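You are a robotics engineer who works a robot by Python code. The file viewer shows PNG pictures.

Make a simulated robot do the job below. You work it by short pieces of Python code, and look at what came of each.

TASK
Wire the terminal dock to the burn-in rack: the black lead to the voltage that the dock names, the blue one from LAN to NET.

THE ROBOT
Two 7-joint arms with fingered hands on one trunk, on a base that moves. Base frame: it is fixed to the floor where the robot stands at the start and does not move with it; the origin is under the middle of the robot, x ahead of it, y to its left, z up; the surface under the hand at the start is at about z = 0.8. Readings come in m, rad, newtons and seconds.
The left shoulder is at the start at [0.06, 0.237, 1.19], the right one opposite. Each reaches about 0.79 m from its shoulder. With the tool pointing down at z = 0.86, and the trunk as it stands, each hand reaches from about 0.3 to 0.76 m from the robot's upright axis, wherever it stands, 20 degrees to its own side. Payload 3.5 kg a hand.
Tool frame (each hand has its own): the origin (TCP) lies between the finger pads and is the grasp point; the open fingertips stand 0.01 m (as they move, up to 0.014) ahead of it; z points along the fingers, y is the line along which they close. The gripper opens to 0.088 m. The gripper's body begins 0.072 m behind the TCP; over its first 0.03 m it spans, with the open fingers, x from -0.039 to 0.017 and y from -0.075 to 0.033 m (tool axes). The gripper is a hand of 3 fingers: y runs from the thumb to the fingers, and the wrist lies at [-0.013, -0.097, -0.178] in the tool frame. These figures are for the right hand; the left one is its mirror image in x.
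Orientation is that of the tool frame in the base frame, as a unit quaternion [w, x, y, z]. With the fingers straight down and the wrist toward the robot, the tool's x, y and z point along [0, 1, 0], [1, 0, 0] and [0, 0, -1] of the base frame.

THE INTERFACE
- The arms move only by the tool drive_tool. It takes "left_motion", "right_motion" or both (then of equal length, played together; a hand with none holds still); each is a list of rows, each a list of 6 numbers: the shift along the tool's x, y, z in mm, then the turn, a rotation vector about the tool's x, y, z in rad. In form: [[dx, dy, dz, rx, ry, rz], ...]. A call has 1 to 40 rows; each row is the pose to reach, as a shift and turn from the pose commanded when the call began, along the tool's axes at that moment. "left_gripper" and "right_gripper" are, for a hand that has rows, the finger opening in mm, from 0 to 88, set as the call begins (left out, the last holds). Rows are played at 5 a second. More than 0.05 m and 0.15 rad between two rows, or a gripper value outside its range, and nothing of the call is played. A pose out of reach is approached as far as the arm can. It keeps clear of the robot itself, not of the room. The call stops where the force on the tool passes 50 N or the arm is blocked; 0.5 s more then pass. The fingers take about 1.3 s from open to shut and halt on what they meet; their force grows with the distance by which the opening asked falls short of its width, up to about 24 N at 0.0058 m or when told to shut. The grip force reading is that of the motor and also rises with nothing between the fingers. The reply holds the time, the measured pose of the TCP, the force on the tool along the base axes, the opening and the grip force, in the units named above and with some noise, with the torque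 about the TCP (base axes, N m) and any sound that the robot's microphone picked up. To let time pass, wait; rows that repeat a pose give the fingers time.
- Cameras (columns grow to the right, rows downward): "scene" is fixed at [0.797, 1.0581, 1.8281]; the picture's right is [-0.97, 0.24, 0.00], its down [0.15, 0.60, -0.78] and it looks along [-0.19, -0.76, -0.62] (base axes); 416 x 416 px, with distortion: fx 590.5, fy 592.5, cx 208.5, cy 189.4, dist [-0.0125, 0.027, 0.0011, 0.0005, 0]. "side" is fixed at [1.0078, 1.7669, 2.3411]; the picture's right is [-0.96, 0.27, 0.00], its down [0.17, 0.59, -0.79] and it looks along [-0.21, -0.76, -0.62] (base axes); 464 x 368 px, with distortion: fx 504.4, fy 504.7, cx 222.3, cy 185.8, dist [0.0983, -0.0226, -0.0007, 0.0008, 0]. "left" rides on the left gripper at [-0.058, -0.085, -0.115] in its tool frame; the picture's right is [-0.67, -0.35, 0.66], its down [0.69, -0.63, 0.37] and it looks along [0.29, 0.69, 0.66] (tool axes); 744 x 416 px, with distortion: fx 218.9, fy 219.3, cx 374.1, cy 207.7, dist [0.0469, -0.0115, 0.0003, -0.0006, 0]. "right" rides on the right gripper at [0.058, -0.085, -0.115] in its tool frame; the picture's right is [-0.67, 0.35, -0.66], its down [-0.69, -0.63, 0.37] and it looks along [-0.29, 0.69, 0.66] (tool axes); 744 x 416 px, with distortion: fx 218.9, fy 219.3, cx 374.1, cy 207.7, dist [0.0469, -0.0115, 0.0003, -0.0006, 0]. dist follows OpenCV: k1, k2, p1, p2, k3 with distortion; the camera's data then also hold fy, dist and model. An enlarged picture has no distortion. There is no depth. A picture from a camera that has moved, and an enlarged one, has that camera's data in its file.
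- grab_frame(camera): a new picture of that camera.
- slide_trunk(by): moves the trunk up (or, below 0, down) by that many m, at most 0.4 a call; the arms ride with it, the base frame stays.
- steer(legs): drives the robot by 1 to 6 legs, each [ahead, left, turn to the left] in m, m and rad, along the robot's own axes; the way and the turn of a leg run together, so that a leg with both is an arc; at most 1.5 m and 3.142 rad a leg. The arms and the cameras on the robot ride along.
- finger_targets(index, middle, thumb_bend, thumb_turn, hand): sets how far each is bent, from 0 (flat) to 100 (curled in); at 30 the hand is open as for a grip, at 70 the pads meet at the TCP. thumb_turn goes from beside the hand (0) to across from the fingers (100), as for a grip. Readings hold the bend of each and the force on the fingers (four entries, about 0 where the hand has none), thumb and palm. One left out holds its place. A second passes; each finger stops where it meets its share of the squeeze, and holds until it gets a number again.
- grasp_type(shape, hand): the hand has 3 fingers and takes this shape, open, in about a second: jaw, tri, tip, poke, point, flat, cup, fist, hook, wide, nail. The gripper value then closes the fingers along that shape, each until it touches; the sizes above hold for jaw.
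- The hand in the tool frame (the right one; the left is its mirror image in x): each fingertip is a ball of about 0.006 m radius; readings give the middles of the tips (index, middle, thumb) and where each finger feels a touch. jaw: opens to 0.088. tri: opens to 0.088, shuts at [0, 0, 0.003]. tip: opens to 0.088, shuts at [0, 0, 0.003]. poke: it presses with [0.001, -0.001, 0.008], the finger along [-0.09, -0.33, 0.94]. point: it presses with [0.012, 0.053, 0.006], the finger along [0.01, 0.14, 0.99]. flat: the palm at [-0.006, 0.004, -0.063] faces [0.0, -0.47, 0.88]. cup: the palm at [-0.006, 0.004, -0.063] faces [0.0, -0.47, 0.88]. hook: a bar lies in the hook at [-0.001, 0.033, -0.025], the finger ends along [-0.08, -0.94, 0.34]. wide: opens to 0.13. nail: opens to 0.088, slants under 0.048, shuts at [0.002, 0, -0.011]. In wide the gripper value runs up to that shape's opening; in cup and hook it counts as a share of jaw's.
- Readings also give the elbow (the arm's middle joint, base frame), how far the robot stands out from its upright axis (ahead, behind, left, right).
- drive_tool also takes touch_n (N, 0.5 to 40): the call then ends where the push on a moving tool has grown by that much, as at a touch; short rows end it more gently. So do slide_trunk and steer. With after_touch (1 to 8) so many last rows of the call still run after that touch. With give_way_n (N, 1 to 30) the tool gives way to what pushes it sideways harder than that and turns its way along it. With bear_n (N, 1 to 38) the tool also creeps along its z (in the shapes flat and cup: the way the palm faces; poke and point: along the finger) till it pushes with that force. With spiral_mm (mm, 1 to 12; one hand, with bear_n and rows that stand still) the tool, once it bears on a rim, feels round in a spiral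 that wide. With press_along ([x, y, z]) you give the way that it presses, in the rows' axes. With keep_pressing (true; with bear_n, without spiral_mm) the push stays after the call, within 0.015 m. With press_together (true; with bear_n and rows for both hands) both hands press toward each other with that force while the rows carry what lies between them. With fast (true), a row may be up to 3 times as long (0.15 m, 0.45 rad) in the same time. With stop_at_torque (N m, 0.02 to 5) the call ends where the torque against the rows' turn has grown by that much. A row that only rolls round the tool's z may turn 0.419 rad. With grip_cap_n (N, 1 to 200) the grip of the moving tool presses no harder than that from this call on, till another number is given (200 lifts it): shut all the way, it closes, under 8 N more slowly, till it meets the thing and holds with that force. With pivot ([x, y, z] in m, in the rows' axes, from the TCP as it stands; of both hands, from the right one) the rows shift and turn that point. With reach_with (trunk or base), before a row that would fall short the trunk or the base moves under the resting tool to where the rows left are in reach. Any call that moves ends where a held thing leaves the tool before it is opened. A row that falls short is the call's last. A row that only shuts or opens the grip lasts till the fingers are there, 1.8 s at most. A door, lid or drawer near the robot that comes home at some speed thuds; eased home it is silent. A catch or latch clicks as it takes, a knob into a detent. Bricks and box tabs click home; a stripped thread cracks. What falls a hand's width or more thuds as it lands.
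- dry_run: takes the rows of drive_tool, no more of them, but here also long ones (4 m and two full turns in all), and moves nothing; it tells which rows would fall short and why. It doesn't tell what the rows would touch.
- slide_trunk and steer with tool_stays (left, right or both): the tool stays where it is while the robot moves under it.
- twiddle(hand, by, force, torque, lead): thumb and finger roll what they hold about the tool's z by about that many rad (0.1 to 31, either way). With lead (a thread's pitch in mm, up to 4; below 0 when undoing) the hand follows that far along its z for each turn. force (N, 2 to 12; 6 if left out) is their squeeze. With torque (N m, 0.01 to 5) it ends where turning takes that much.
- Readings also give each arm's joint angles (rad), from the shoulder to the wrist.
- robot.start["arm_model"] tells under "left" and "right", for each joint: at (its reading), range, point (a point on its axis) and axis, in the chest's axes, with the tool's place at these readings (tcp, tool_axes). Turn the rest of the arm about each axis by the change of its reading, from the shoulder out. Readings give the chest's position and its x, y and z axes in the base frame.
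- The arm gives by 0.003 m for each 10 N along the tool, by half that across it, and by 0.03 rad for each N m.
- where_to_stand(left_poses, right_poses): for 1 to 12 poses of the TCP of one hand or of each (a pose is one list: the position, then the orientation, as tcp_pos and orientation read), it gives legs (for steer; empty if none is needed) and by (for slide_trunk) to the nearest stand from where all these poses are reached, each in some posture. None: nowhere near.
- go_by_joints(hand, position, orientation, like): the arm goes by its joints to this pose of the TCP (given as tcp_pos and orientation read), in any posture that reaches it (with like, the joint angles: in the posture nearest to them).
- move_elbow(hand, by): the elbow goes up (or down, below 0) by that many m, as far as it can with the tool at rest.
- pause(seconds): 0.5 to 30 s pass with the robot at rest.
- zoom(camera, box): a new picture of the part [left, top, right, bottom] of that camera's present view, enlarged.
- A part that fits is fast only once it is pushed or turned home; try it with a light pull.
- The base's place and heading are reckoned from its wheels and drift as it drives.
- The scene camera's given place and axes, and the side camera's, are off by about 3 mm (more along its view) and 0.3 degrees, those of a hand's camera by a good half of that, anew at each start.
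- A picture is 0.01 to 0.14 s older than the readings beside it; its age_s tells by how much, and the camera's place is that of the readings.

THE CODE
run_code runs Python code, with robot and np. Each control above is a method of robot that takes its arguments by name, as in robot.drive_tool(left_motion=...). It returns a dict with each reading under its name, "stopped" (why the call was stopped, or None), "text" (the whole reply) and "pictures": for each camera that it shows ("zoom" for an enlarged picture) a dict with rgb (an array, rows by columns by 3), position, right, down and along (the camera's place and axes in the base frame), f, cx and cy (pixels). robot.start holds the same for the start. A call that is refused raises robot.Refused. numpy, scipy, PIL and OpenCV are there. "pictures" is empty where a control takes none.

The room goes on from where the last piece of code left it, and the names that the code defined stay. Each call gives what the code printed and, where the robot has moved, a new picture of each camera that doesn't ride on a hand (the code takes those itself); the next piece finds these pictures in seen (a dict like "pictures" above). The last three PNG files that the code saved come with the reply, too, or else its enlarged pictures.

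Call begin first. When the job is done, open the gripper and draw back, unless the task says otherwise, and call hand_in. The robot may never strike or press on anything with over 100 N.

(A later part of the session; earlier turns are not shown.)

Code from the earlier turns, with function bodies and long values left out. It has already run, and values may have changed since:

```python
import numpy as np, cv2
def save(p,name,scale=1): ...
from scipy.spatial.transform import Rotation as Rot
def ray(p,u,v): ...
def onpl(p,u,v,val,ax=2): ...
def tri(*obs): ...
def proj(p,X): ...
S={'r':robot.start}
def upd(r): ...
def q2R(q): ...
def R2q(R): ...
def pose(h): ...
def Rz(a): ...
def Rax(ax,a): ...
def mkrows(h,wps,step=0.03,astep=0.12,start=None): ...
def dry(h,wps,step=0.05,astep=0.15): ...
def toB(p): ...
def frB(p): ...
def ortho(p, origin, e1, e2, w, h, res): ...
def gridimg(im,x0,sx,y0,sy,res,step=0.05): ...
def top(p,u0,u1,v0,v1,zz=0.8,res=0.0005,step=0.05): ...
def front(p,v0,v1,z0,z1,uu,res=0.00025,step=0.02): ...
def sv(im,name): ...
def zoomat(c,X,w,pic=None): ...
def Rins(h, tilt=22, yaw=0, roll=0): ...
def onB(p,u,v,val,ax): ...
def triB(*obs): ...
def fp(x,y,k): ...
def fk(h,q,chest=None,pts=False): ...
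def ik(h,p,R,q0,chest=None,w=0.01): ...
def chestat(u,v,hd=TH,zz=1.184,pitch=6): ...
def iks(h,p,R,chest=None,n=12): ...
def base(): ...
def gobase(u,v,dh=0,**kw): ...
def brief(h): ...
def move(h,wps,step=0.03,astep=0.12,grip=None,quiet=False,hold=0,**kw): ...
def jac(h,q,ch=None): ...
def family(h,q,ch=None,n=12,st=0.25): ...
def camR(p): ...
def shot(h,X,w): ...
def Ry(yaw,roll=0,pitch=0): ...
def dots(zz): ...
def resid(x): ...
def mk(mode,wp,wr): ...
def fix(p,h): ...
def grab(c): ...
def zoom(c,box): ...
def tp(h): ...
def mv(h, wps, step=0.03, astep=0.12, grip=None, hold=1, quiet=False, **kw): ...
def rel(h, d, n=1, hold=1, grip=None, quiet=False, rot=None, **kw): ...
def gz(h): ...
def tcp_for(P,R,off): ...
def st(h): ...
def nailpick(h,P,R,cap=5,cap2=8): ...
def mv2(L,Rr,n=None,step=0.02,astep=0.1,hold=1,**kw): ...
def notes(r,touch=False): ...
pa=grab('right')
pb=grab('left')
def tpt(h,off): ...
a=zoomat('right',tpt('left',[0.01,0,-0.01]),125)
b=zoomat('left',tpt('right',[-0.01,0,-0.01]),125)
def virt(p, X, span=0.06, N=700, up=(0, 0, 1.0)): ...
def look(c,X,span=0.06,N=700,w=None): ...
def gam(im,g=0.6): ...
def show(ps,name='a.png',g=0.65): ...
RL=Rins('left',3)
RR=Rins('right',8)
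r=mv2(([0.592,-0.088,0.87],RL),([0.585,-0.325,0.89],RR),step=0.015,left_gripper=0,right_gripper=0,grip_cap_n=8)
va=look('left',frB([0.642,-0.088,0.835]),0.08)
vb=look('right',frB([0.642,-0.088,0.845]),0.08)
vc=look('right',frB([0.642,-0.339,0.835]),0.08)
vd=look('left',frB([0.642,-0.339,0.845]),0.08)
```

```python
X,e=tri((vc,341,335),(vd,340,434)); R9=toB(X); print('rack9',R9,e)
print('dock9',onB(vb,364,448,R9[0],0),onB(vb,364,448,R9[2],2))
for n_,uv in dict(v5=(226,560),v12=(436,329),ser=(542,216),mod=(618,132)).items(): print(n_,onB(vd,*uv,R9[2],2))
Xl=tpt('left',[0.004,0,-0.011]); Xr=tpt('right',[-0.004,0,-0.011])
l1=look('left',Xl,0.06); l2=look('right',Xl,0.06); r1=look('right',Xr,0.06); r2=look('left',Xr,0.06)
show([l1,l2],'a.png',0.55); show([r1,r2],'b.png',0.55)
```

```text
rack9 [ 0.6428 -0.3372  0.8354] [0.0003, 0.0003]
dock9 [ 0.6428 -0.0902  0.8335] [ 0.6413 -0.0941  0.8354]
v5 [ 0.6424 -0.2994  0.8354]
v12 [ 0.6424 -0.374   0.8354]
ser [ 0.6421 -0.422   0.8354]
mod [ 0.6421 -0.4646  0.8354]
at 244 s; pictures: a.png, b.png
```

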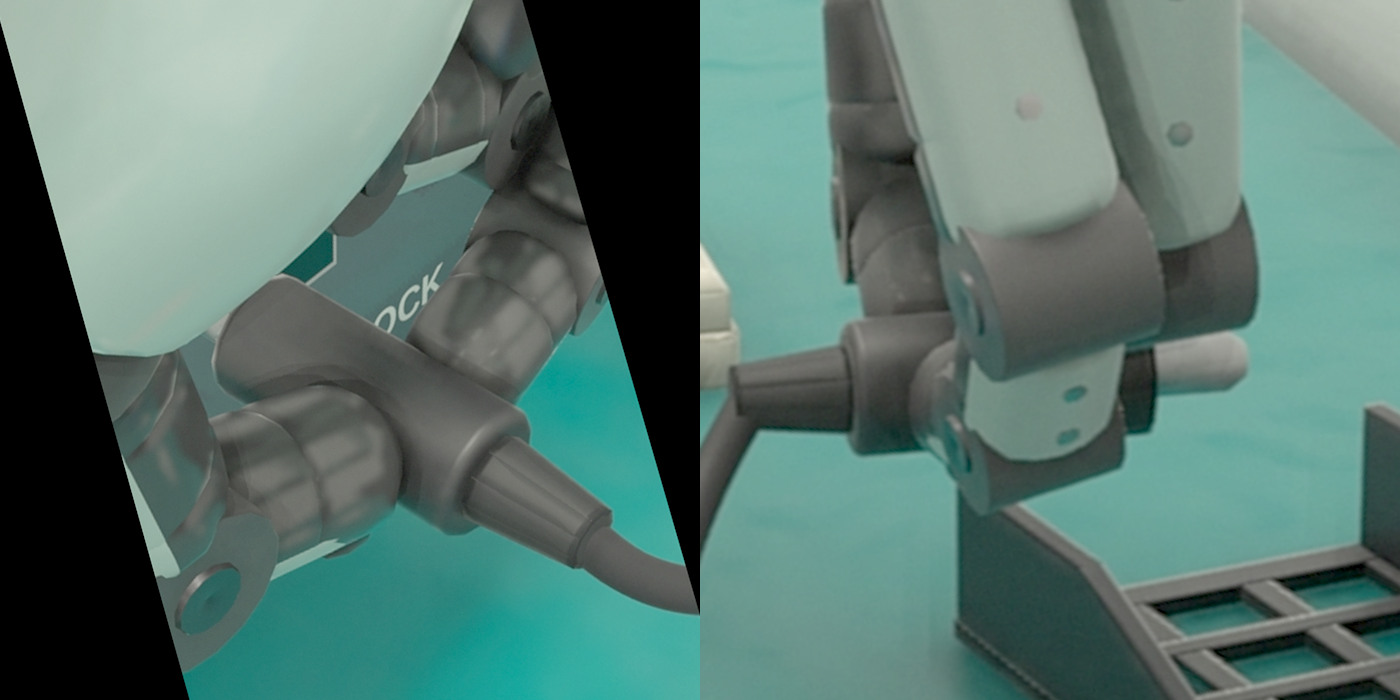

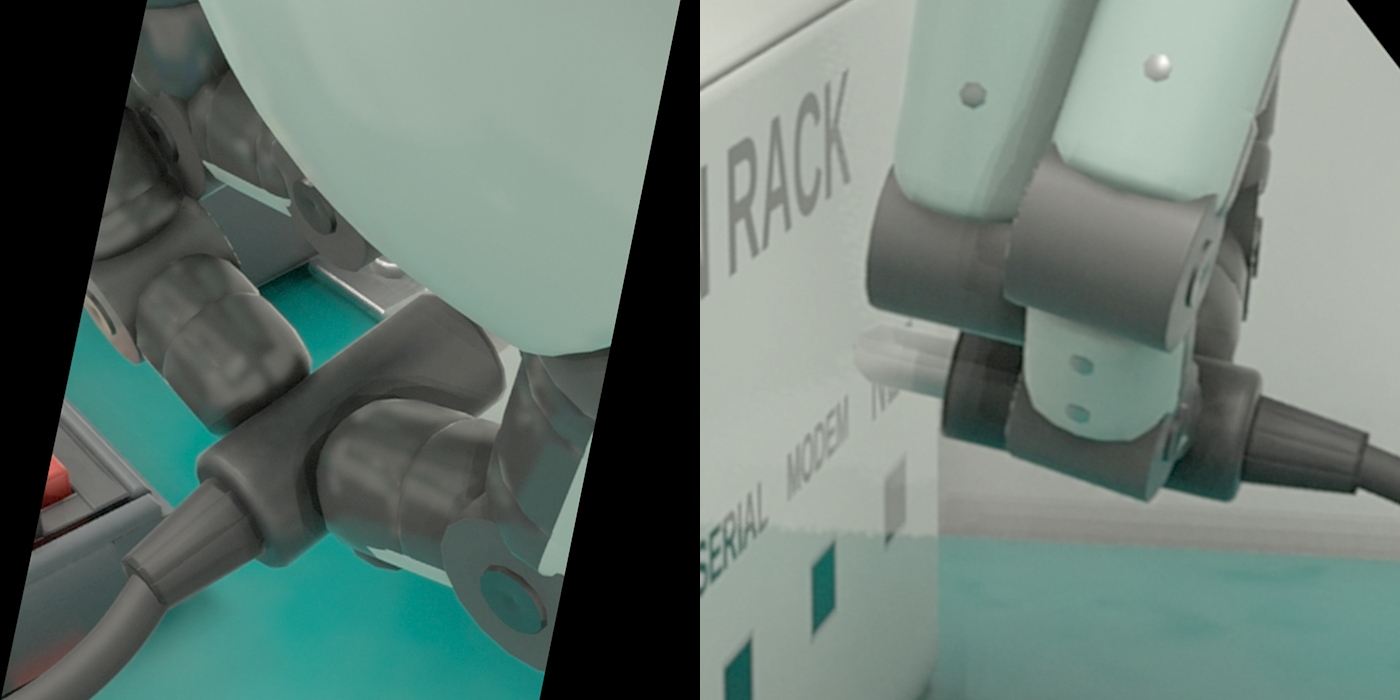

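```python
def plane(p,a,b):
    o,d1=ray(p,*a);_,d2=ray(p,*b); n=np.cross(d1,d2); return o,n/np.linalg.norm(n)
def hit(p,uv,pl): o,d=ray(p,*uv); return o+d*((pl[0]-o)@pl[1])/(d@pl[1])
PL={}
def plugfit(h,own,a,b,oth,tip,rear):
    pl=plane(own,a,b); T=hit(oth,tip,pl); B=hit(oth,rear,pl); ax=(T-B)/np.linalg.norm(T-B)
    p,R=own['tool']; PL[h]=(R.T@(T-p),R.T@ax); axB=toB(ax)
    print(h,'tip',toB(T),'len',round(np.linalg.norm(T-B),4),'yaw',np.degrees(np.arctan2(axB[1],axB[0])).round(1),'pitch',np.degrees(np.arcsin(axB[2])).round(1),'in tool',PL[h],'rear tri',tri((own,*a),(oth,*rear))[1])
plugfit('left',l1,(594,540),(258,333),l2,(548,360),(35,390))
plugfit('right',r1,(146,581),(458,349),r2,(153,349),(663,462))
```

```text
left tip [ 0.6133 -0.0855  0.8776] len 0.0449 yaw -3.3 pitch -0.3 in tool (array([ 0.0218, -0.0007, -0.0074]), array([0.9969, 0.0544, 0.0563])) rear tri [0.0001, 0.0001]
right tip [ 0.6053 -0.3263  0.8997] len 0.0456 yaw -0.3 pitch 10.2 in tool (array([-0.0217, -0.0035, -0.007 ]), array([-0.9992, -0.012 , -0.0375])) rear tri [0.0011, 0.0011]
at 244 s; pictures: none, as the robot has not moved
```

```python
r=mv('left',[([0.585,-0.125,0.89],RL)],step=0.015,hold=2)
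va=look('left',frB([0.642,-0.091,0.835]),0.05); vb=look('right',frB([0.642,-0.091,0.835]),0.05)
show([va,vb],'a.png'); st('left');st('right')
```

```text
left t 244.8 B [ 0.5852 -0.1243  0.8909] err [0.2 0.7 0.9] [-0.02 -0.07  0.32] F [ 0.2 -0.1 -0.2] gap 0.0066 ff 8.0 stop None
left gap 0.0066 ff 8.0 [7.2, 0.0, 0.0, 0.0, 7.1, 0.1] [-0.0025, 0.0067, -0.0111] [-0.0017, -0.0123, -0.0125]
right gap 0.0066 ff 3.7 [2.9, 0.0, 0.0, 0.0, 2.9, 0.0] [0.003, 0.007, -0.0112] [0.0033, -0.0119, -0.011]
at 245 s; pictures: scene, side, a.png
```

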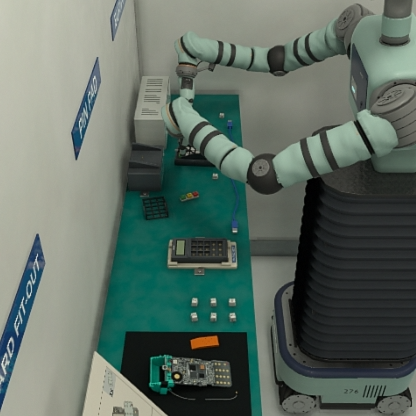

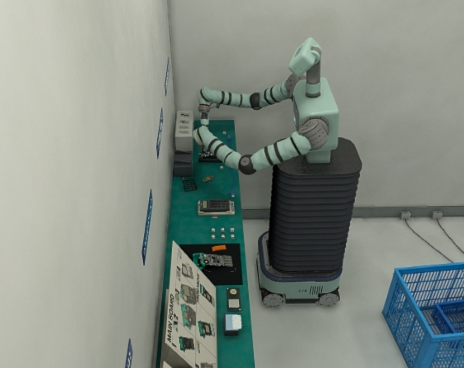

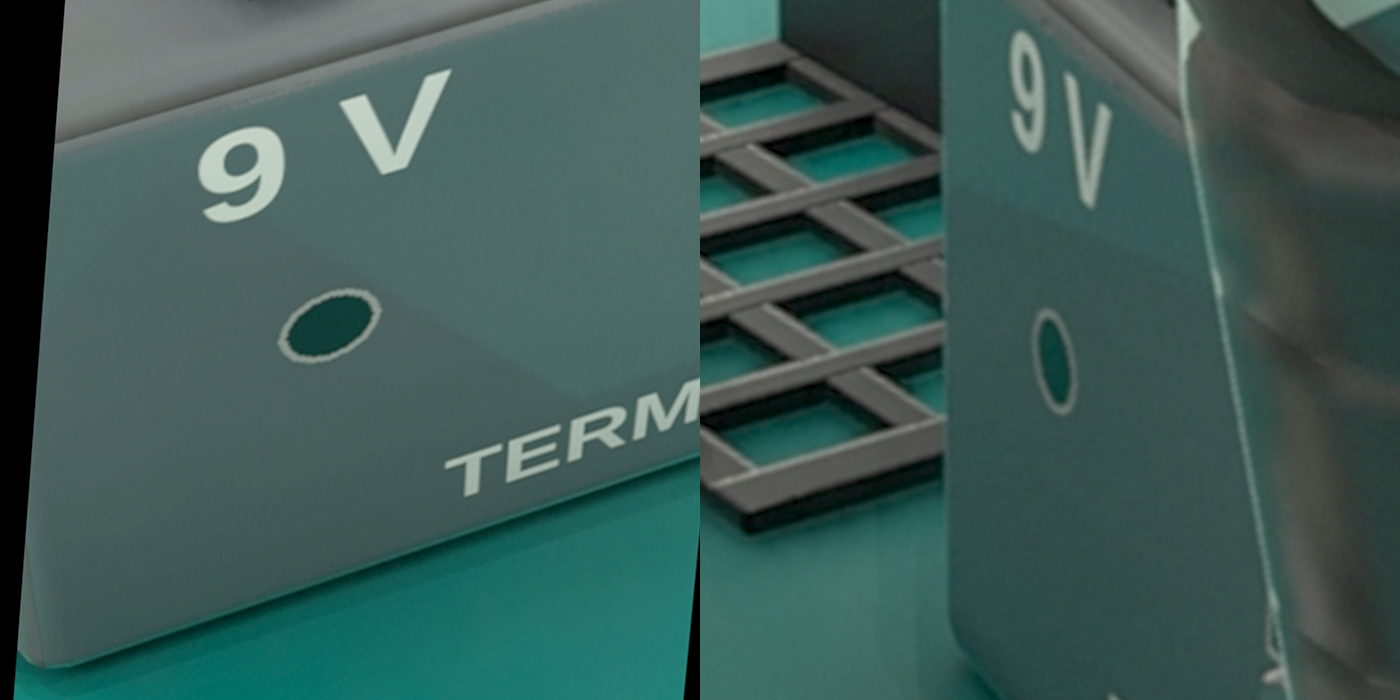

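```python
X,e=tri((va,330,325),(vb,355,362)); D9=toB(X); print('dock9',D9,e)
def aim(h,tipB,pitch=0,yaw=0,Rref=None):
    # tool pose that puts the plug tip at tipB with its axis along U
    t,a=PL[h]; R=tp(h)[1] if Rref is None else Rref
    want=frB(Rz(yaw)@Rax([0,1,0],-pitch)@np.array([1,0,0.])); cur=R@a
    v=np.cross(cur,want); R=Rot.from_rotvec(v/np.linalg.norm(v)*np.arcsin(np.linalg.norm(v))).as_matrix()@R
    return np.array(tipB)-toB(R@t),R
P,RLi=aim('left',D9+[-0.012,0,0.015],Rref=RL)
r=mv('left',[(P,RLi)],step=0.012)
P,RLi=aim('left',D9+[-0.005,0,0],Rref=RL)
r=mv2((P,RLi),([0.58,-0.315,0.875],RR),step=0.005,hold=2)
def both(h,span=0.06):
    o='right' if h=='left' else 'left'; p,R=tp(h); t,a=PL[h]; X=p+R@(t-0.018*a)
    return look(h,X,span),look(o,X,span)
l1,l2=both('left'); show([l1,l2],'a.png',0.55)
p,R=tp('left'); print('tip',toB(p+R@PL['left'][0])-D9, proj(l2,p+R@PL['left'][0]),proj(l2,frB(D9)))
```

```text
dock9 [ 0.6436 -0.0905  0.8344] [0.0012, 0.0012]
left t 246.5 B [ 0.6114 -0.0926  0.8402] err [ 1.1 -0.3 -0.5] [0.04 0.08 0.09] F [ 0.1  0.  -1.2] gap 0.0066 ff 8.3 stop None
left t 248.0 B [ 0.6158 -0.0917  0.8251] err [-1.5  0.6 -0.6] [0.2 0.1 0.1] F [-0.5  0.5 -0.2] gap 0.0066 el [0.37 0.16 1.03] [ 1.09  0.21 -0.72  0.89  1.64 -1.31 -0.63]
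right t 248.0 B [ 0.5812 -0.3174  0.8744] err [ 1.2 -2.4 -0.6] [-0.1  0.1 -0.1] F [-0.3 -0.2 -0.1] gap 0.0066 el [ 0.29 -0.46  1.  ] [ 0.67  0.65 -0.18  1.39  1.92 -1.88 -0.7 ]
tip [-0.0065  0.0006 -0.0007] [[545.176  322.8392]] [[617.3129 308.4056]]
at 248 s; pictures: scene, side, a.png
```

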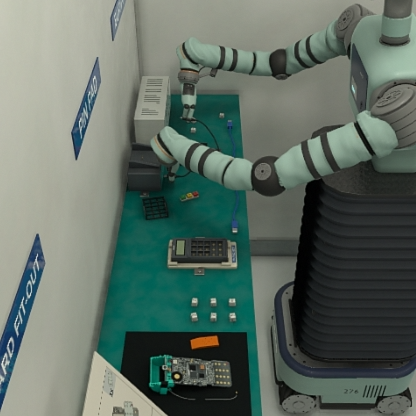

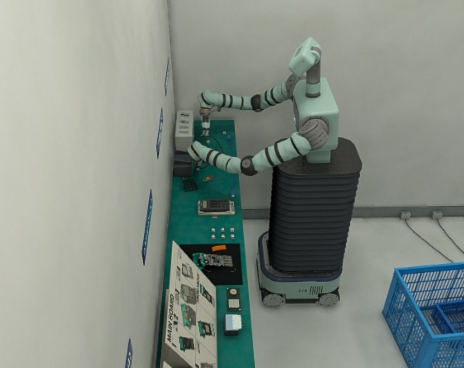

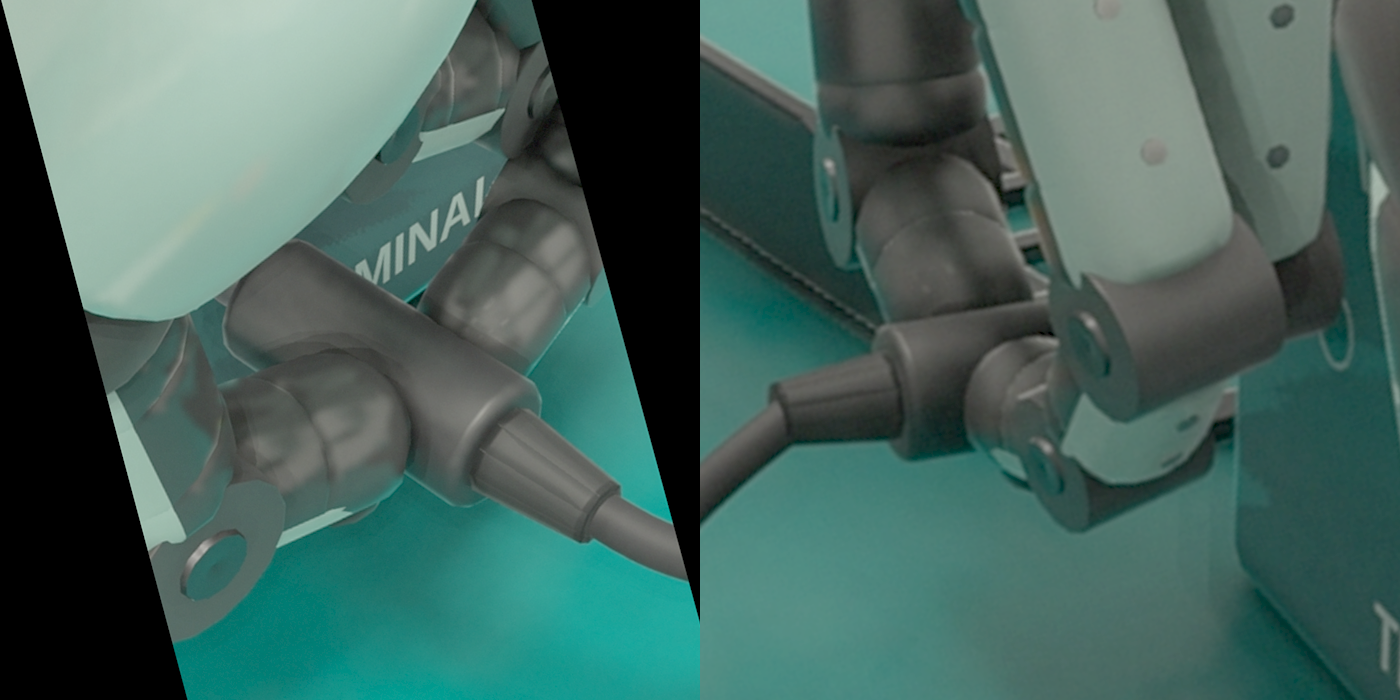

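```python
r=mv('right',[([0.595,-0.337,0.842],RR)],step=0.01,hold=2)
l1,l2=both('left'); l3=look('right',frB(D9+[-0.008,0,0]),0.03); show([l1,l2],'a.png',0.55); show([l3],'b.png',0.55)
st('left');st('right')
```

```text
right t 249.4 B [ 0.5955 -0.3344  0.8422] err [0.5 2.6 0.2] [-0.05 -0.02 -0.22] F [ 0.2 -0.2 -0.5] gap 0.0066 ff 3.3 stop None
left gap 0.0066 ff 7.9 [7.2, 0.0, 0.0, 0.0, 7.0, 0.1] [-0.0025, 0.0067, -0.0111] [-0.0017, -0.0123, -0.0125]
right gap 0.0066 ff 3.3 [2.7, 0.0, 0.2, 0.0, 2.9, 0.1] [0.003, 0.007, -0.0112] [0.0033, -0.0119, -0.011]
at 249 s; pictures: scene, side, a.png, b.png
```

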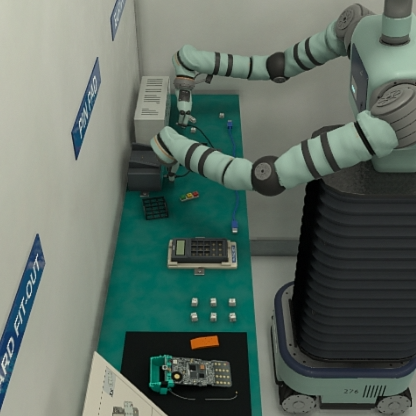

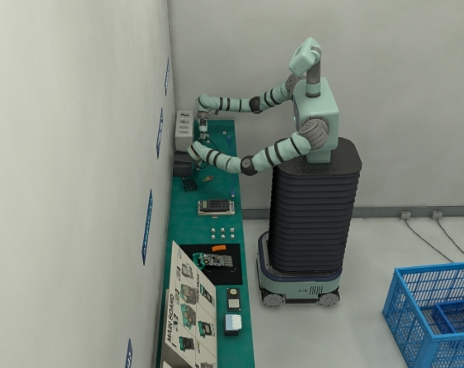

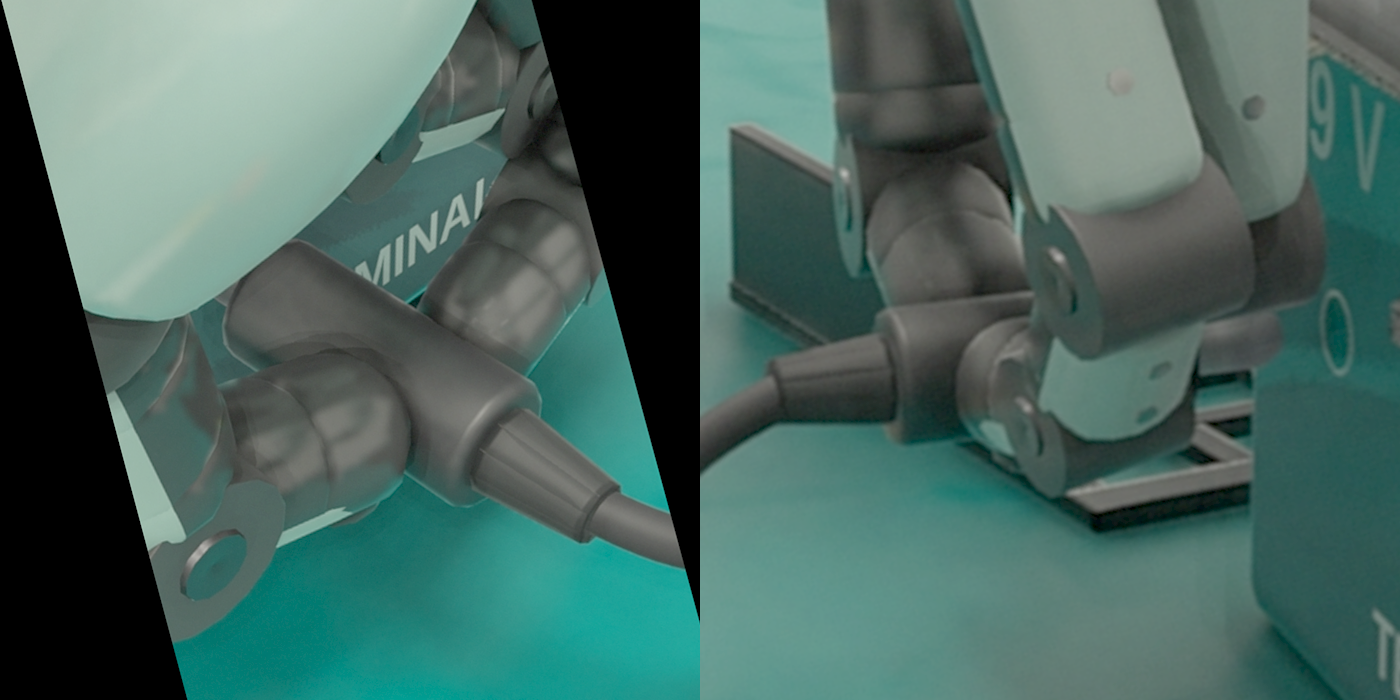

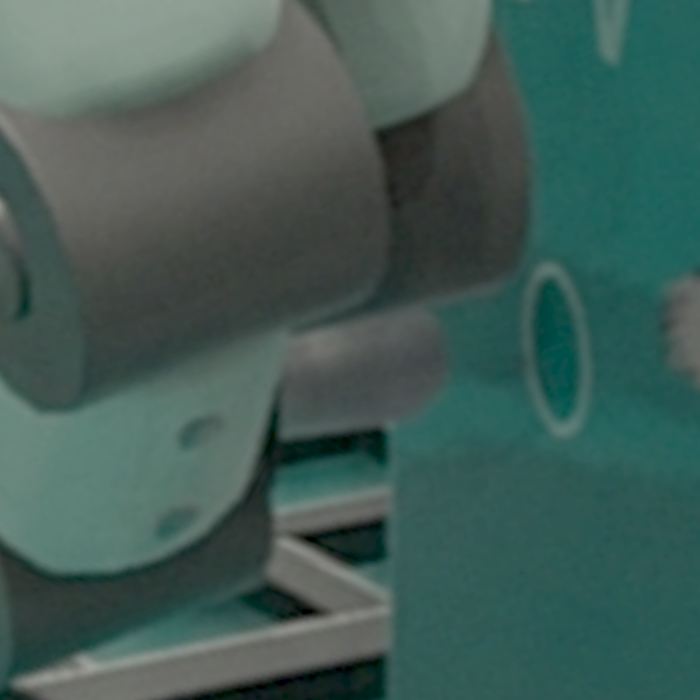

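```python
def port2(a,b):
    # point on the two planes (ray, U); returns v,z and the u of each ray there
    L=[]
    for p,uv in (a,b):
        o,d=ray(p,*uv); L.append((toB(o),toB(d)))
    t=np.linalg.solve(np.array([L[0][1][1:],-L[1][1][1:]]).T,(L[1][0]-L[0][0])[1:])
    return L[0][0]+t[0]*L[0][1],L[1][0]+t[1]*L[1][1]
plugfit('left',l1,(603,513),(266,296),l2,(580,337),(77,398))
A,B=port2((va,(330,325)),(l2,(637,332))); print(A,B)
p,R=tp('left'); print('tip-port',toB(p+R@PL['left'][0])-B)
```

```text
left tip [ 0.6397 -0.0905  0.8335] len 0.0449 yaw 0.9 pitch 1.4 in tool (array([ 0.0244, -0.0001, -0.0068]), array([0.9988, 0.0399, 0.03  ])) rear tri [0.0009, 0.0009]
[ 0.6457 -0.0909  0.8336] [ 0.6448 -0.0909  0.8336]
tip-port [-0.0051  0.0004 -0.0001]
at 249 s; pictures: none, as the robot has not moved
```

```python
D9=B.copy()
r=rel('left',[0.008,-0.0003,0],n=8,hold=2,touch_n=3,grip=0,grip_cap_n=12)
p,R=tp('left'); print('tip-port',toB(p+R@PL['left'][0])-D9)
l1,l2=both('left'); show([l1,l2],'a.png',0.55); st('left')
```

```text
left t 251.6 B [ 0.6232 -0.0922  0.8248] F [-2.7  0.1 -0.5] gap 0.0059 ff 12.1 [11.3, 0.1, 0.1, 0.1, 10.7, 0.0] stop None
tip-port [ 0.0023  0.0001 -0.0006]
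left gap 0.0059 ff 12.1 [11.3, 0.1, 0.1, 0.1, 10.7, 0.0] [-0.0031, 0.0065, -0.0103] [-0.0019, -0.0113, -0.0115]
at 252 s; pictures: scene, side, a.png
```

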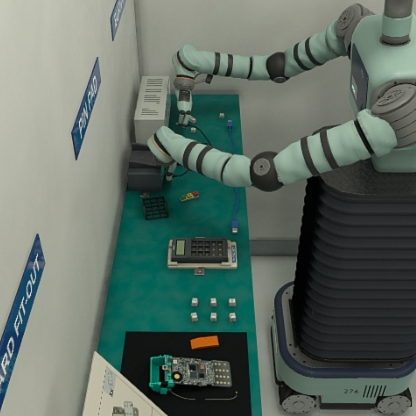

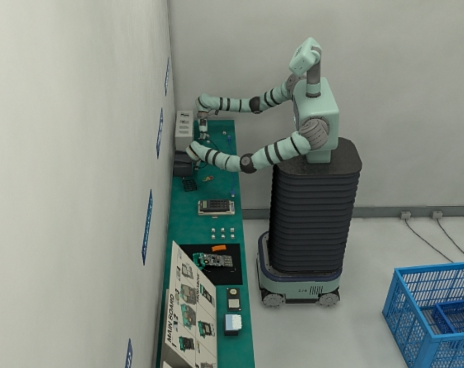

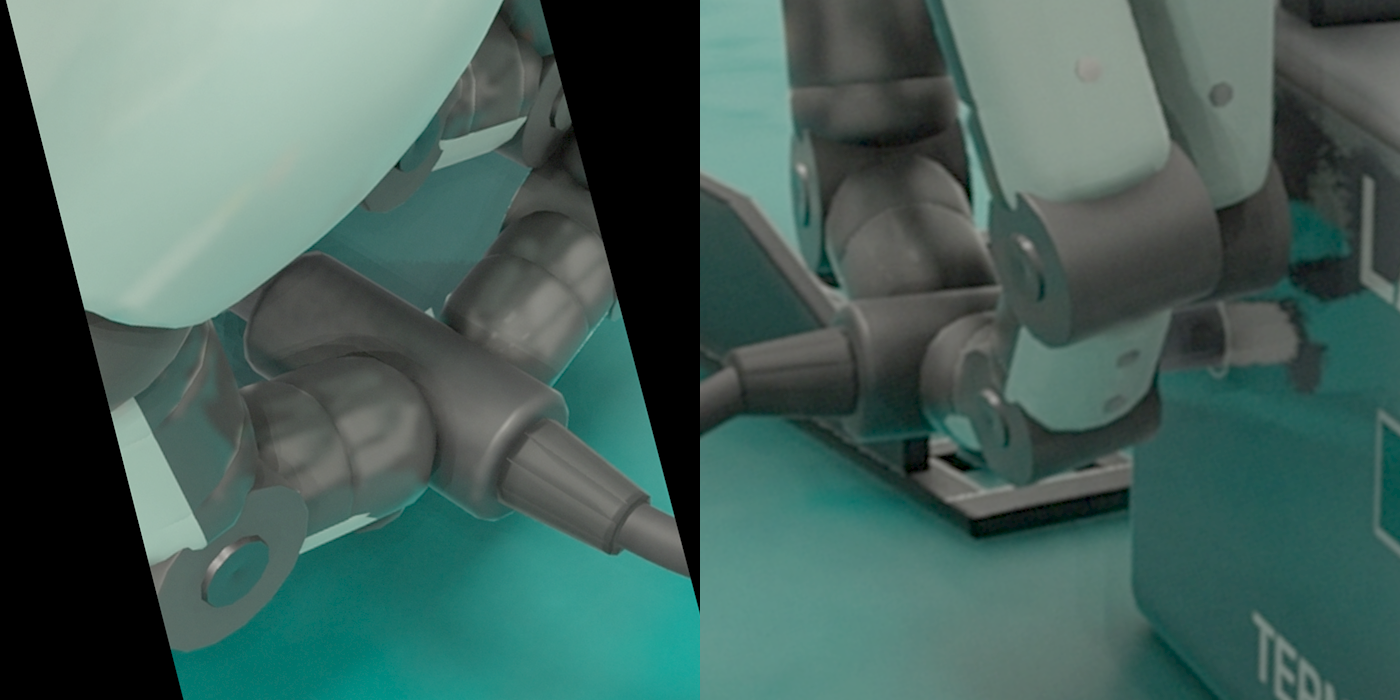

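```python
def tipoff(h,port): p,R=tp(h); return ((toB(p+R@PL[h][0])-port)*1000).round(1)
for i in range(4):
    r=rel('left',[0.002,0,0],n=2,hold=2); print('   tip',tipoff('left',D9))
    if r['stopped'] or abs(toB(r['left_mean force'])[0])>9: break
l1,l2=both('left'); show([l1,l2],'a.png',0.55); st('left')
```

```text
left t 252.5 B [ 0.6251 -0.0933  0.8265] F [-4.1 -0.  -0.2] gap 0.0059 ff 11.8 [11.2, 0.1, 0.1, 0.0, 10.8, 0.0] stop None
   tip [ 4.2 -0.9  1. ]
left t 253.4 B [ 0.6257 -0.0924  0.8262] F [-5.9 -0.7 -0.3] gap 0.0059 ff 12.0 [11.2, 0.1, 0.0, 0.0, 11.0, 0.1] stop None
   tip [ 4.8 -0.1  0.8]
left t 254.5 B [ 0.6293 -0.0941  0.8274] F [-8.6 -1.3 -0.2] gap 0.006 ff 11.8 [12.0, 0.1, 0.0, 0.1, 11.1, 0.0] stop None
   tip [ 8.5 -1.8  2. ]
left t 255.3 B [ 0.6296 -0.0934  0.8272] F [-10.7  -1.3  -0.7] gap 0.006 ff 12.1 [12.6, 1.1, 0.0, 0.0, 11.1, 0.1] stop None
   tip [ 8.7 -1.2  1.8]
left gap 0.006 ff 12.1 [12.6, 1.1, 0.0, 0.0, 11.1, 0.1] [-0.0028, 0.0072, -0.0103] [-0.0032, -0.0107, -0.0118]
at 255 s; pictures: scene, side, a.png
```

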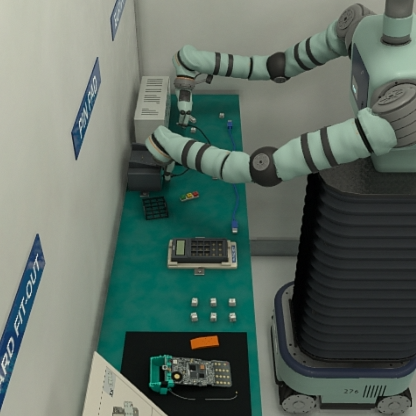

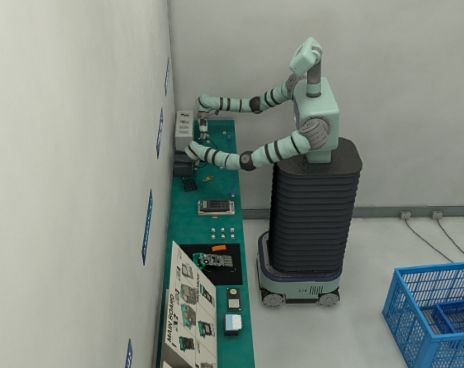

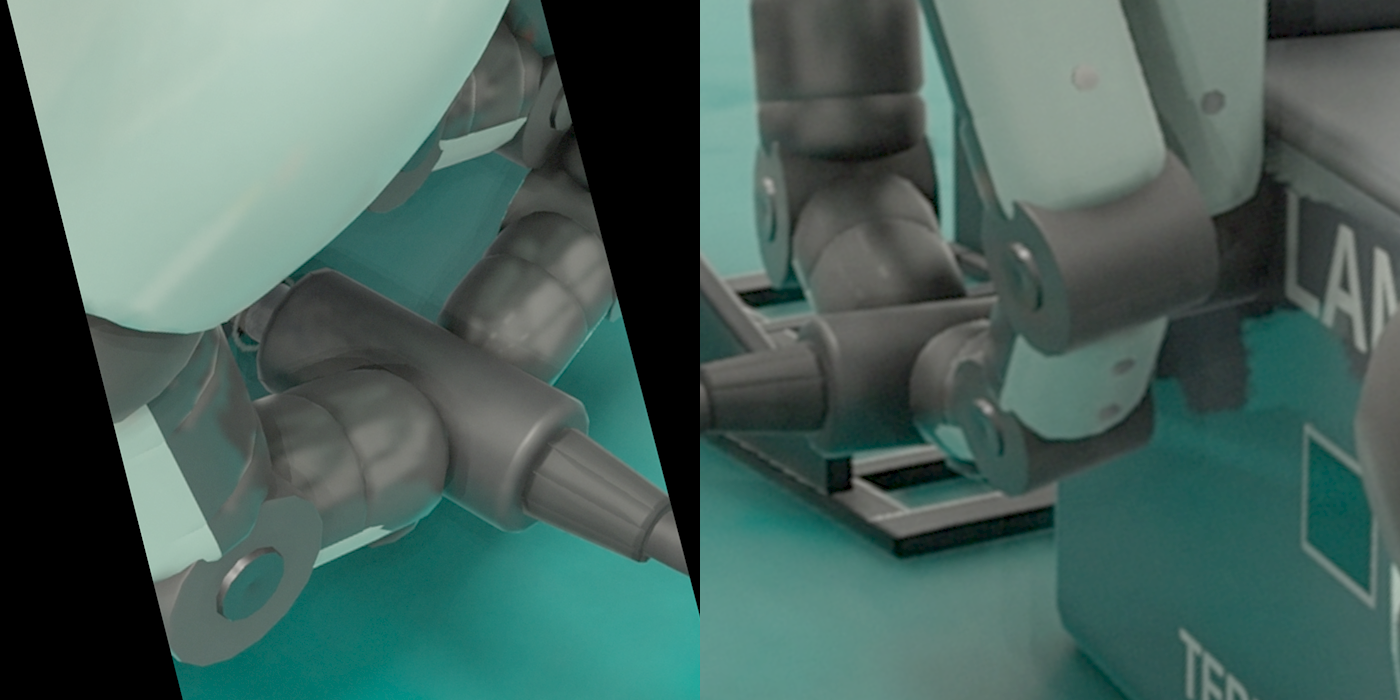

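```python
r=rel('left',[-0.0005,0.0005,-0.0008],n=4,hold=2,rot=[0,-10,0],pivot=[-0.003,-0.002,-0.011],grip=0,grip_cap_n=18)
print(r['left_moment'])
l1,l2=both('left'); show([l1,l2],'a.png',0.55); st('left')
```

```text
left t 256.6 B [ 0.6314 -0.0922  0.8258] F [-8.4 -2.  -1.4] gap 0.0059 ff 18.0 [18.8, 0.0, 0.0, 0.0, 16.9, 0.1] stop None
[-0.02, -0.02, -0.03]
left gap 0.0059 ff 18.0 [18.8, 0.0, 0.0, 0.0, 16.9, 0.1] [-0.0032, 0.0069, -0.0098] [-0.0032, -0.0107, -0.0118]
at 257 s; pictures: scene, side, a.png
```

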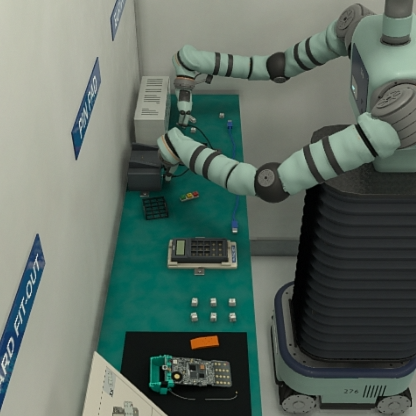

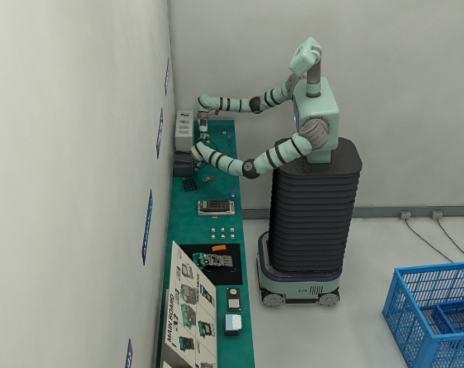

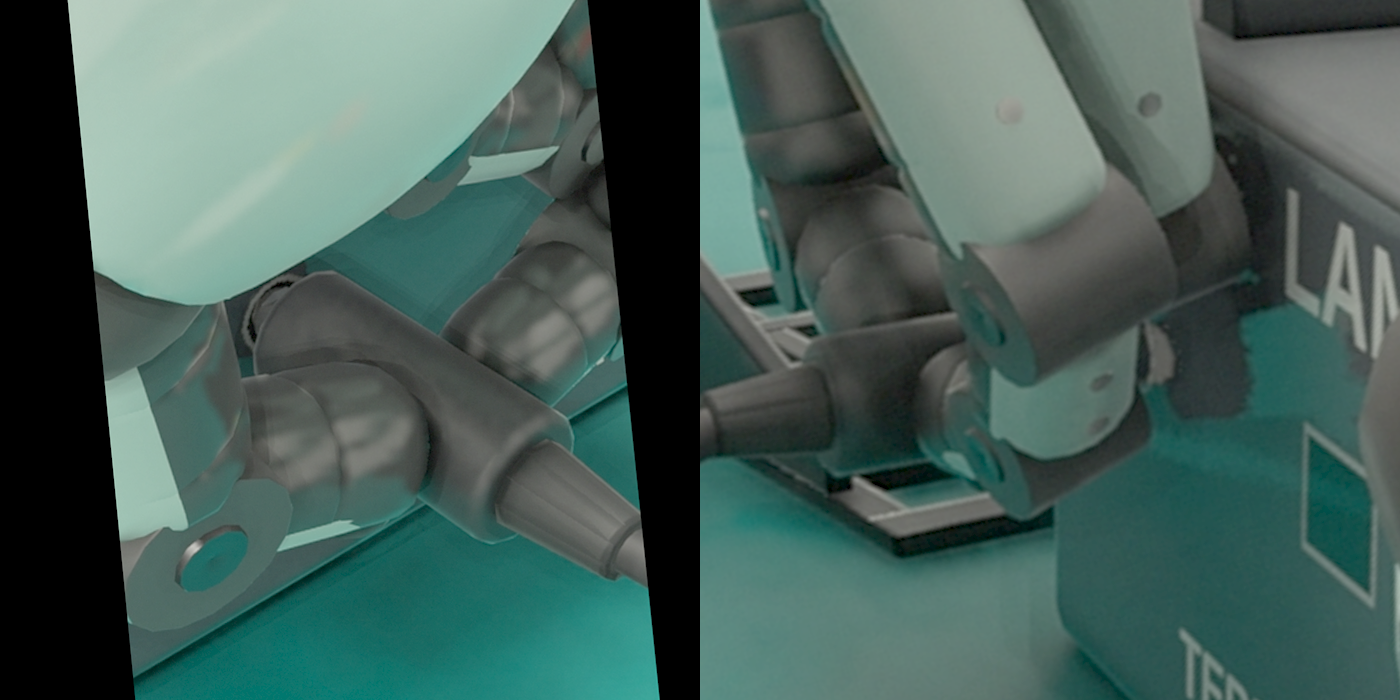

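```python
ims=[]
for i in range(4):
    r=rel('left',[0.0015,-0.0006*(i==0),0.0006*(i==0)],n=2,hold=2)
    a,b=both('left'); ims.append(a['rgb'][150:500,150:500])
    if r['stopped'] or abs(toB(r['left_mean force'])[0])>14: break
l1,l2=a,b; show([l1,l2],'a.png',0.55); show(ims,'b.png',0.55); st('left')
```

```text
left t 257.5 B [ 0.6324 -0.0926  0.8258] F [-9.3 -1.6 -2.8] gap 0.0053 ff 18.0 [19.3, 0.0, 0.0, 0.0, 17.1, 0.0] stop None
left t 258.4 B [ 0.6338 -0.0941  0.8263] F [-9.  -0.6 -2.8] gap 0.0051 ff 18.2 [17.7, 0.7, 0.1, 0.0, 17.2, 0.1] stop None
  >> heard: snap
left t 259.3 B [ 0.6362 -0.0933  0.8272] F [-10.7  -0.6  -1.8] gap 0.0051 ff 18.4 [18.0, 1.9, 0.1, 0.1, 17.2, 0.0] stop None
left t 260.2 B [ 0.635  -0.0933  0.8264] F [-15.1   1.1  -1.3] gap 0.0051 ff 18.2 [17.8, 3.8, 0.0, 0.0, 18.6, 0.0] stop None
left gap 0.0051 ff 18.2 [17.8, 3.8, 0.0, 0.0, 18.6, 0.0] [-0.0032, 0.0069, -0.0098] [-0.0032, -0.0107, -0.0118]
at 260 s; pictures: scene, side, a.png, b.png
```

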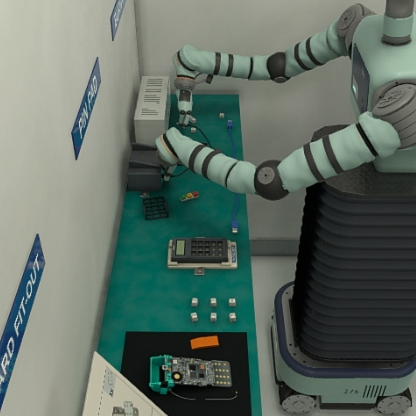

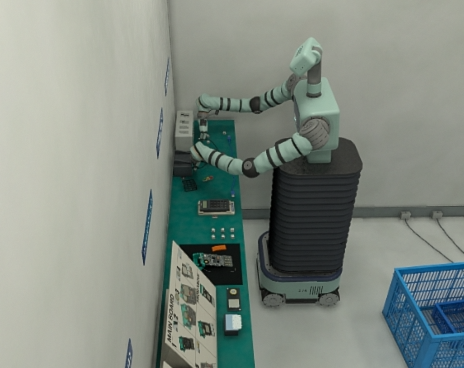

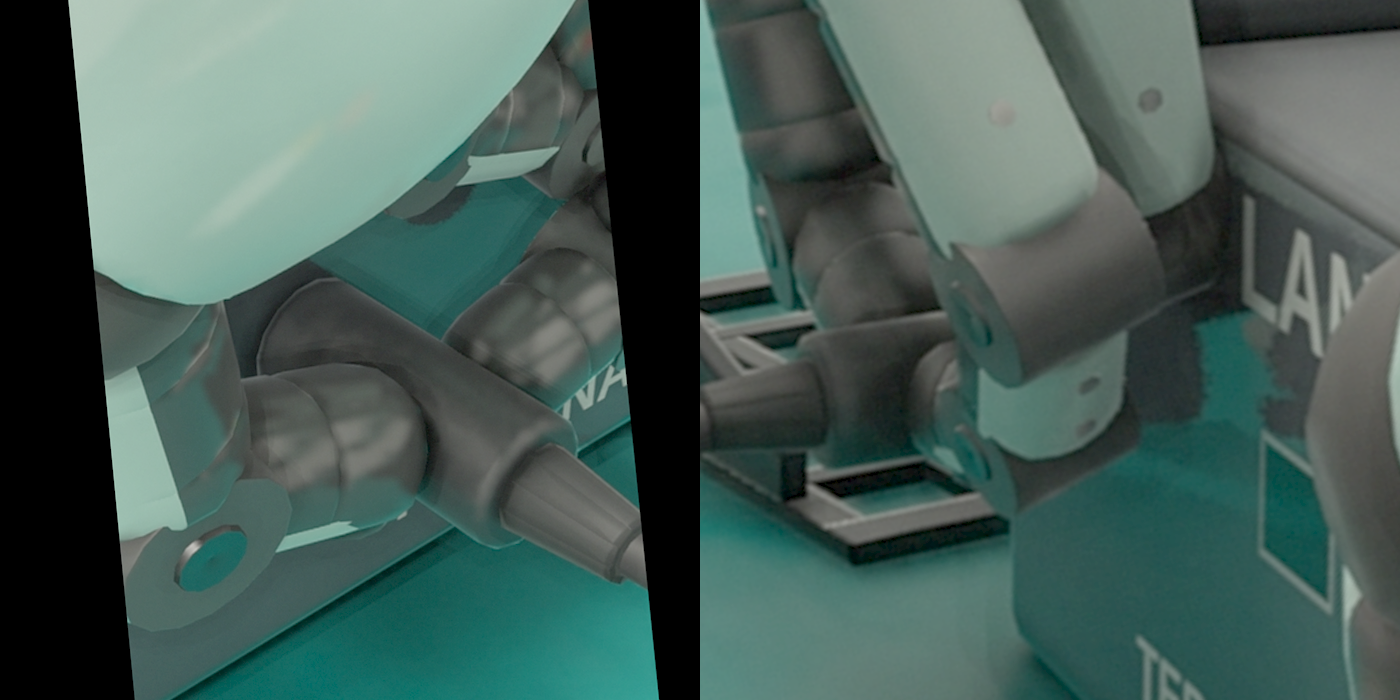

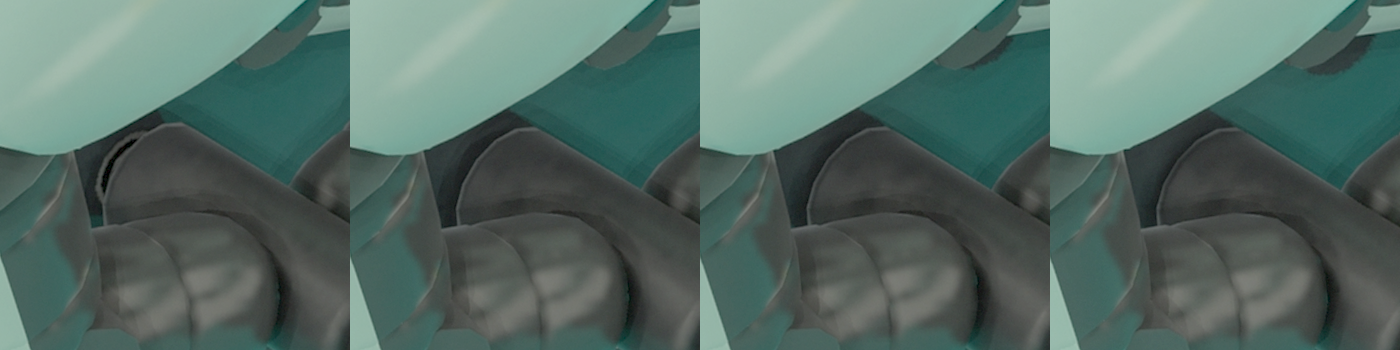

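```python
for i in range(8):
    r=rel('left',[-0.002 if i<2 else -0.001,0,0],n=1,hold=3)
    if toB(r['left_mean force'])[0]>1.2: break
a,b=both('left')
r=rel('left',[0,0,0],hold=6,grip=24)
r=rel('left',[-0.012,0,0.03],n=4,hold=2)
c=look('right',frB(D9+[-0.015,0,0]),0.06)
show([a,c],'a.png',0.55); st('right')
```

```text
left t 261.1 B [ 0.6348 -0.0933  0.8266] F [-10.1   1.2  -1.2] gap 0.0051 ff 17.7 [17.3, 3.3, 0.1, 0.0, 18.5, 0.0] stop None
left t 262.0 B [ 0.6345 -0.0932  0.8266] F [-6.5  1.  -0.7] gap 0.0051 ff 18.0 [17.3, 2.0, 0.1, 0.1, 18.6, 0.0] stop None
left t 262.9 B [ 0.6341 -0.0935  0.8265] F [-3.3  0.8 -1.2] gap 0.005 ff 18.4 [17.5, 1.3, 0.1, 0.0, 18.3, 0.0] stop None
left t 264.4 B [ 0.6336 -0.0929  0.8271] F [-0.3  0.5 -0.9] gap 0.0048 ff 17.7 [17.1, 0.4, 0.0, 0.0, 17.9, 0.1] stop None
left t 265.2 B [ 0.6334 -0.0928  0.8273] F [ 1.8  1.  -2.8] gap 0.0047 ff 17.5 [17.1, 0.2, 0.0, 0.1, 17.5, 0.1] stop None
left t 267.6 B [ 0.6328 -0.0934  0.8272] F [ 0.3  0.1 -0.4] gap 0.0238 ff 0.1 [0.0, 0.2, 0.1, 0.0, 0.0, 0.0] stop None
left t 268.9 B [ 0.6201 -0.0938  0.8573] F [ 0.1 -0.1 -0.1] gap 0.0238 ff 0.1 [0.0, 0.0, 0.0, 0.0, 0.1, 0.0] stop None
right gap 0.0066 ff 3.5 [2.8, 0.0, 0.1, 0.1, 2.9, 0.0] [0.003, 0.007, -0.0112] [0.0033, -0.0119, -0.011]
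at 269 s; pictures: scene, side, a.png
```

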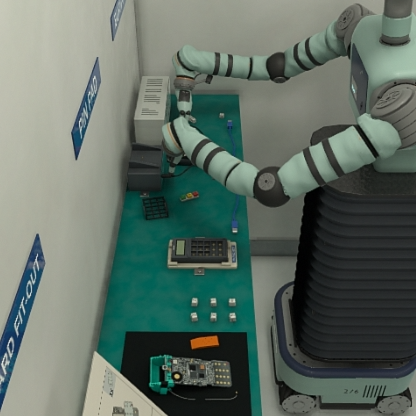

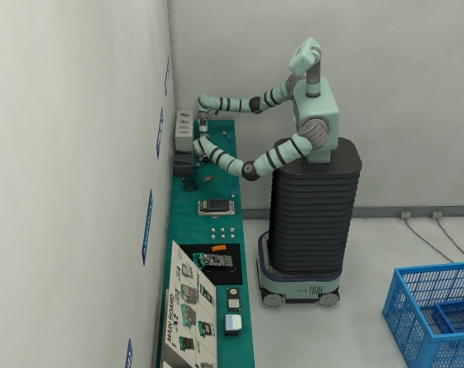

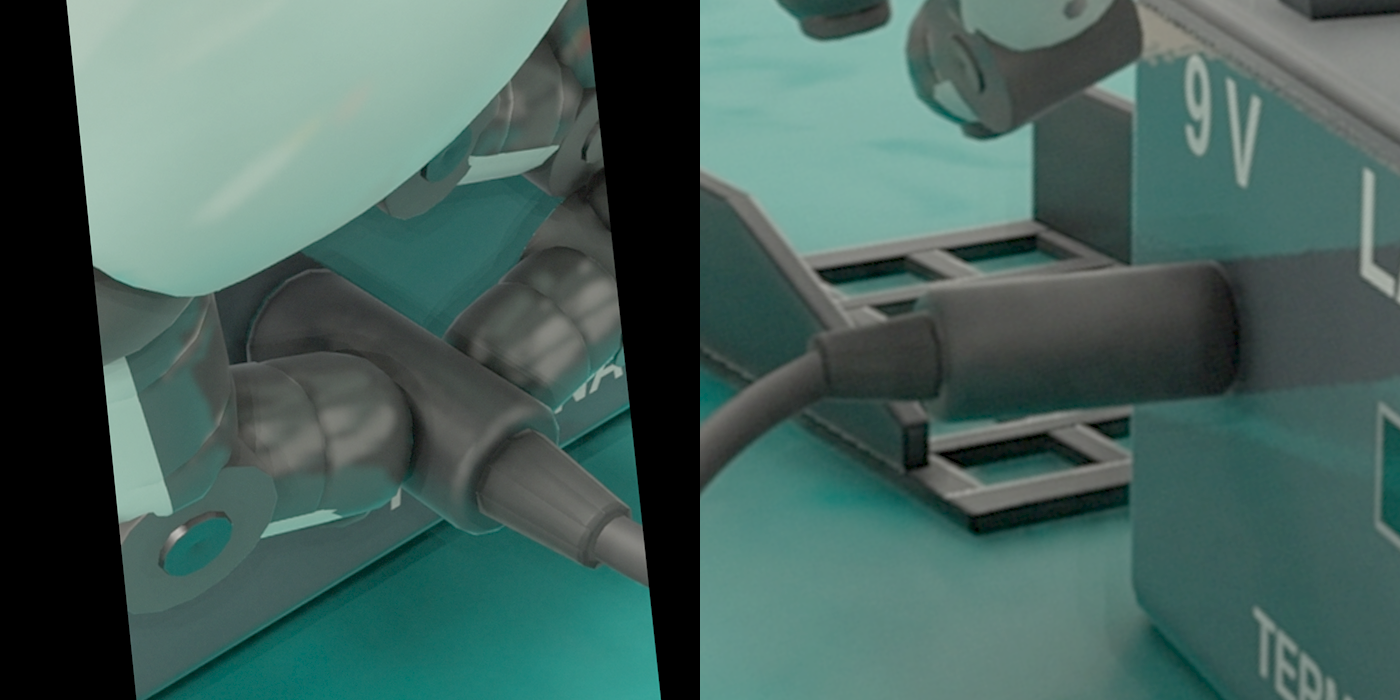

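```python
r=mv('left',[([0.60,-0.07,0.88],RL),([0.59,-0.05,0.855],RL)],step=0.015,hold=2)
r=rel('right',[0,0,0],hold=4,grip=0,grip_cap_n=12); st('right')
r1,r2=both('right'); show([r1,r2],'a.png',0.55)
pb=grab('left'); save(pb,'l.png',1.7)
vd=look('left',frB([0.62,-0.335,0.88]),0.14,w=160); show([vd],'b.png')
```

```text
left t 270.7 B [ 0.5902 -0.0487  0.8549] err [ 0.2  1.3 -0.1] [ 0.29 -0.28  0.18] F [ 0.   0.  -0.4] gap 0.0238 ff 0.2 stop None
right t 271.8 B [ 0.5955 -0.334   0.8422] F [-0.1  0.1 -0.3] gap 0.0051 ff 5.8 [4.8, 0.1, 0.0, 0.0, 4.7, 0.0] stop None
right gap 0.0051 ff 5.8 [4.8, 0.1, 0.0, 0.0, 4.7, 0.0] [0.0027, 0.0083, -0.0098] [0.0033, -0.0119, -0.011]
at 272 s; pictures: scene, side, a.png, l.png, b.png
```

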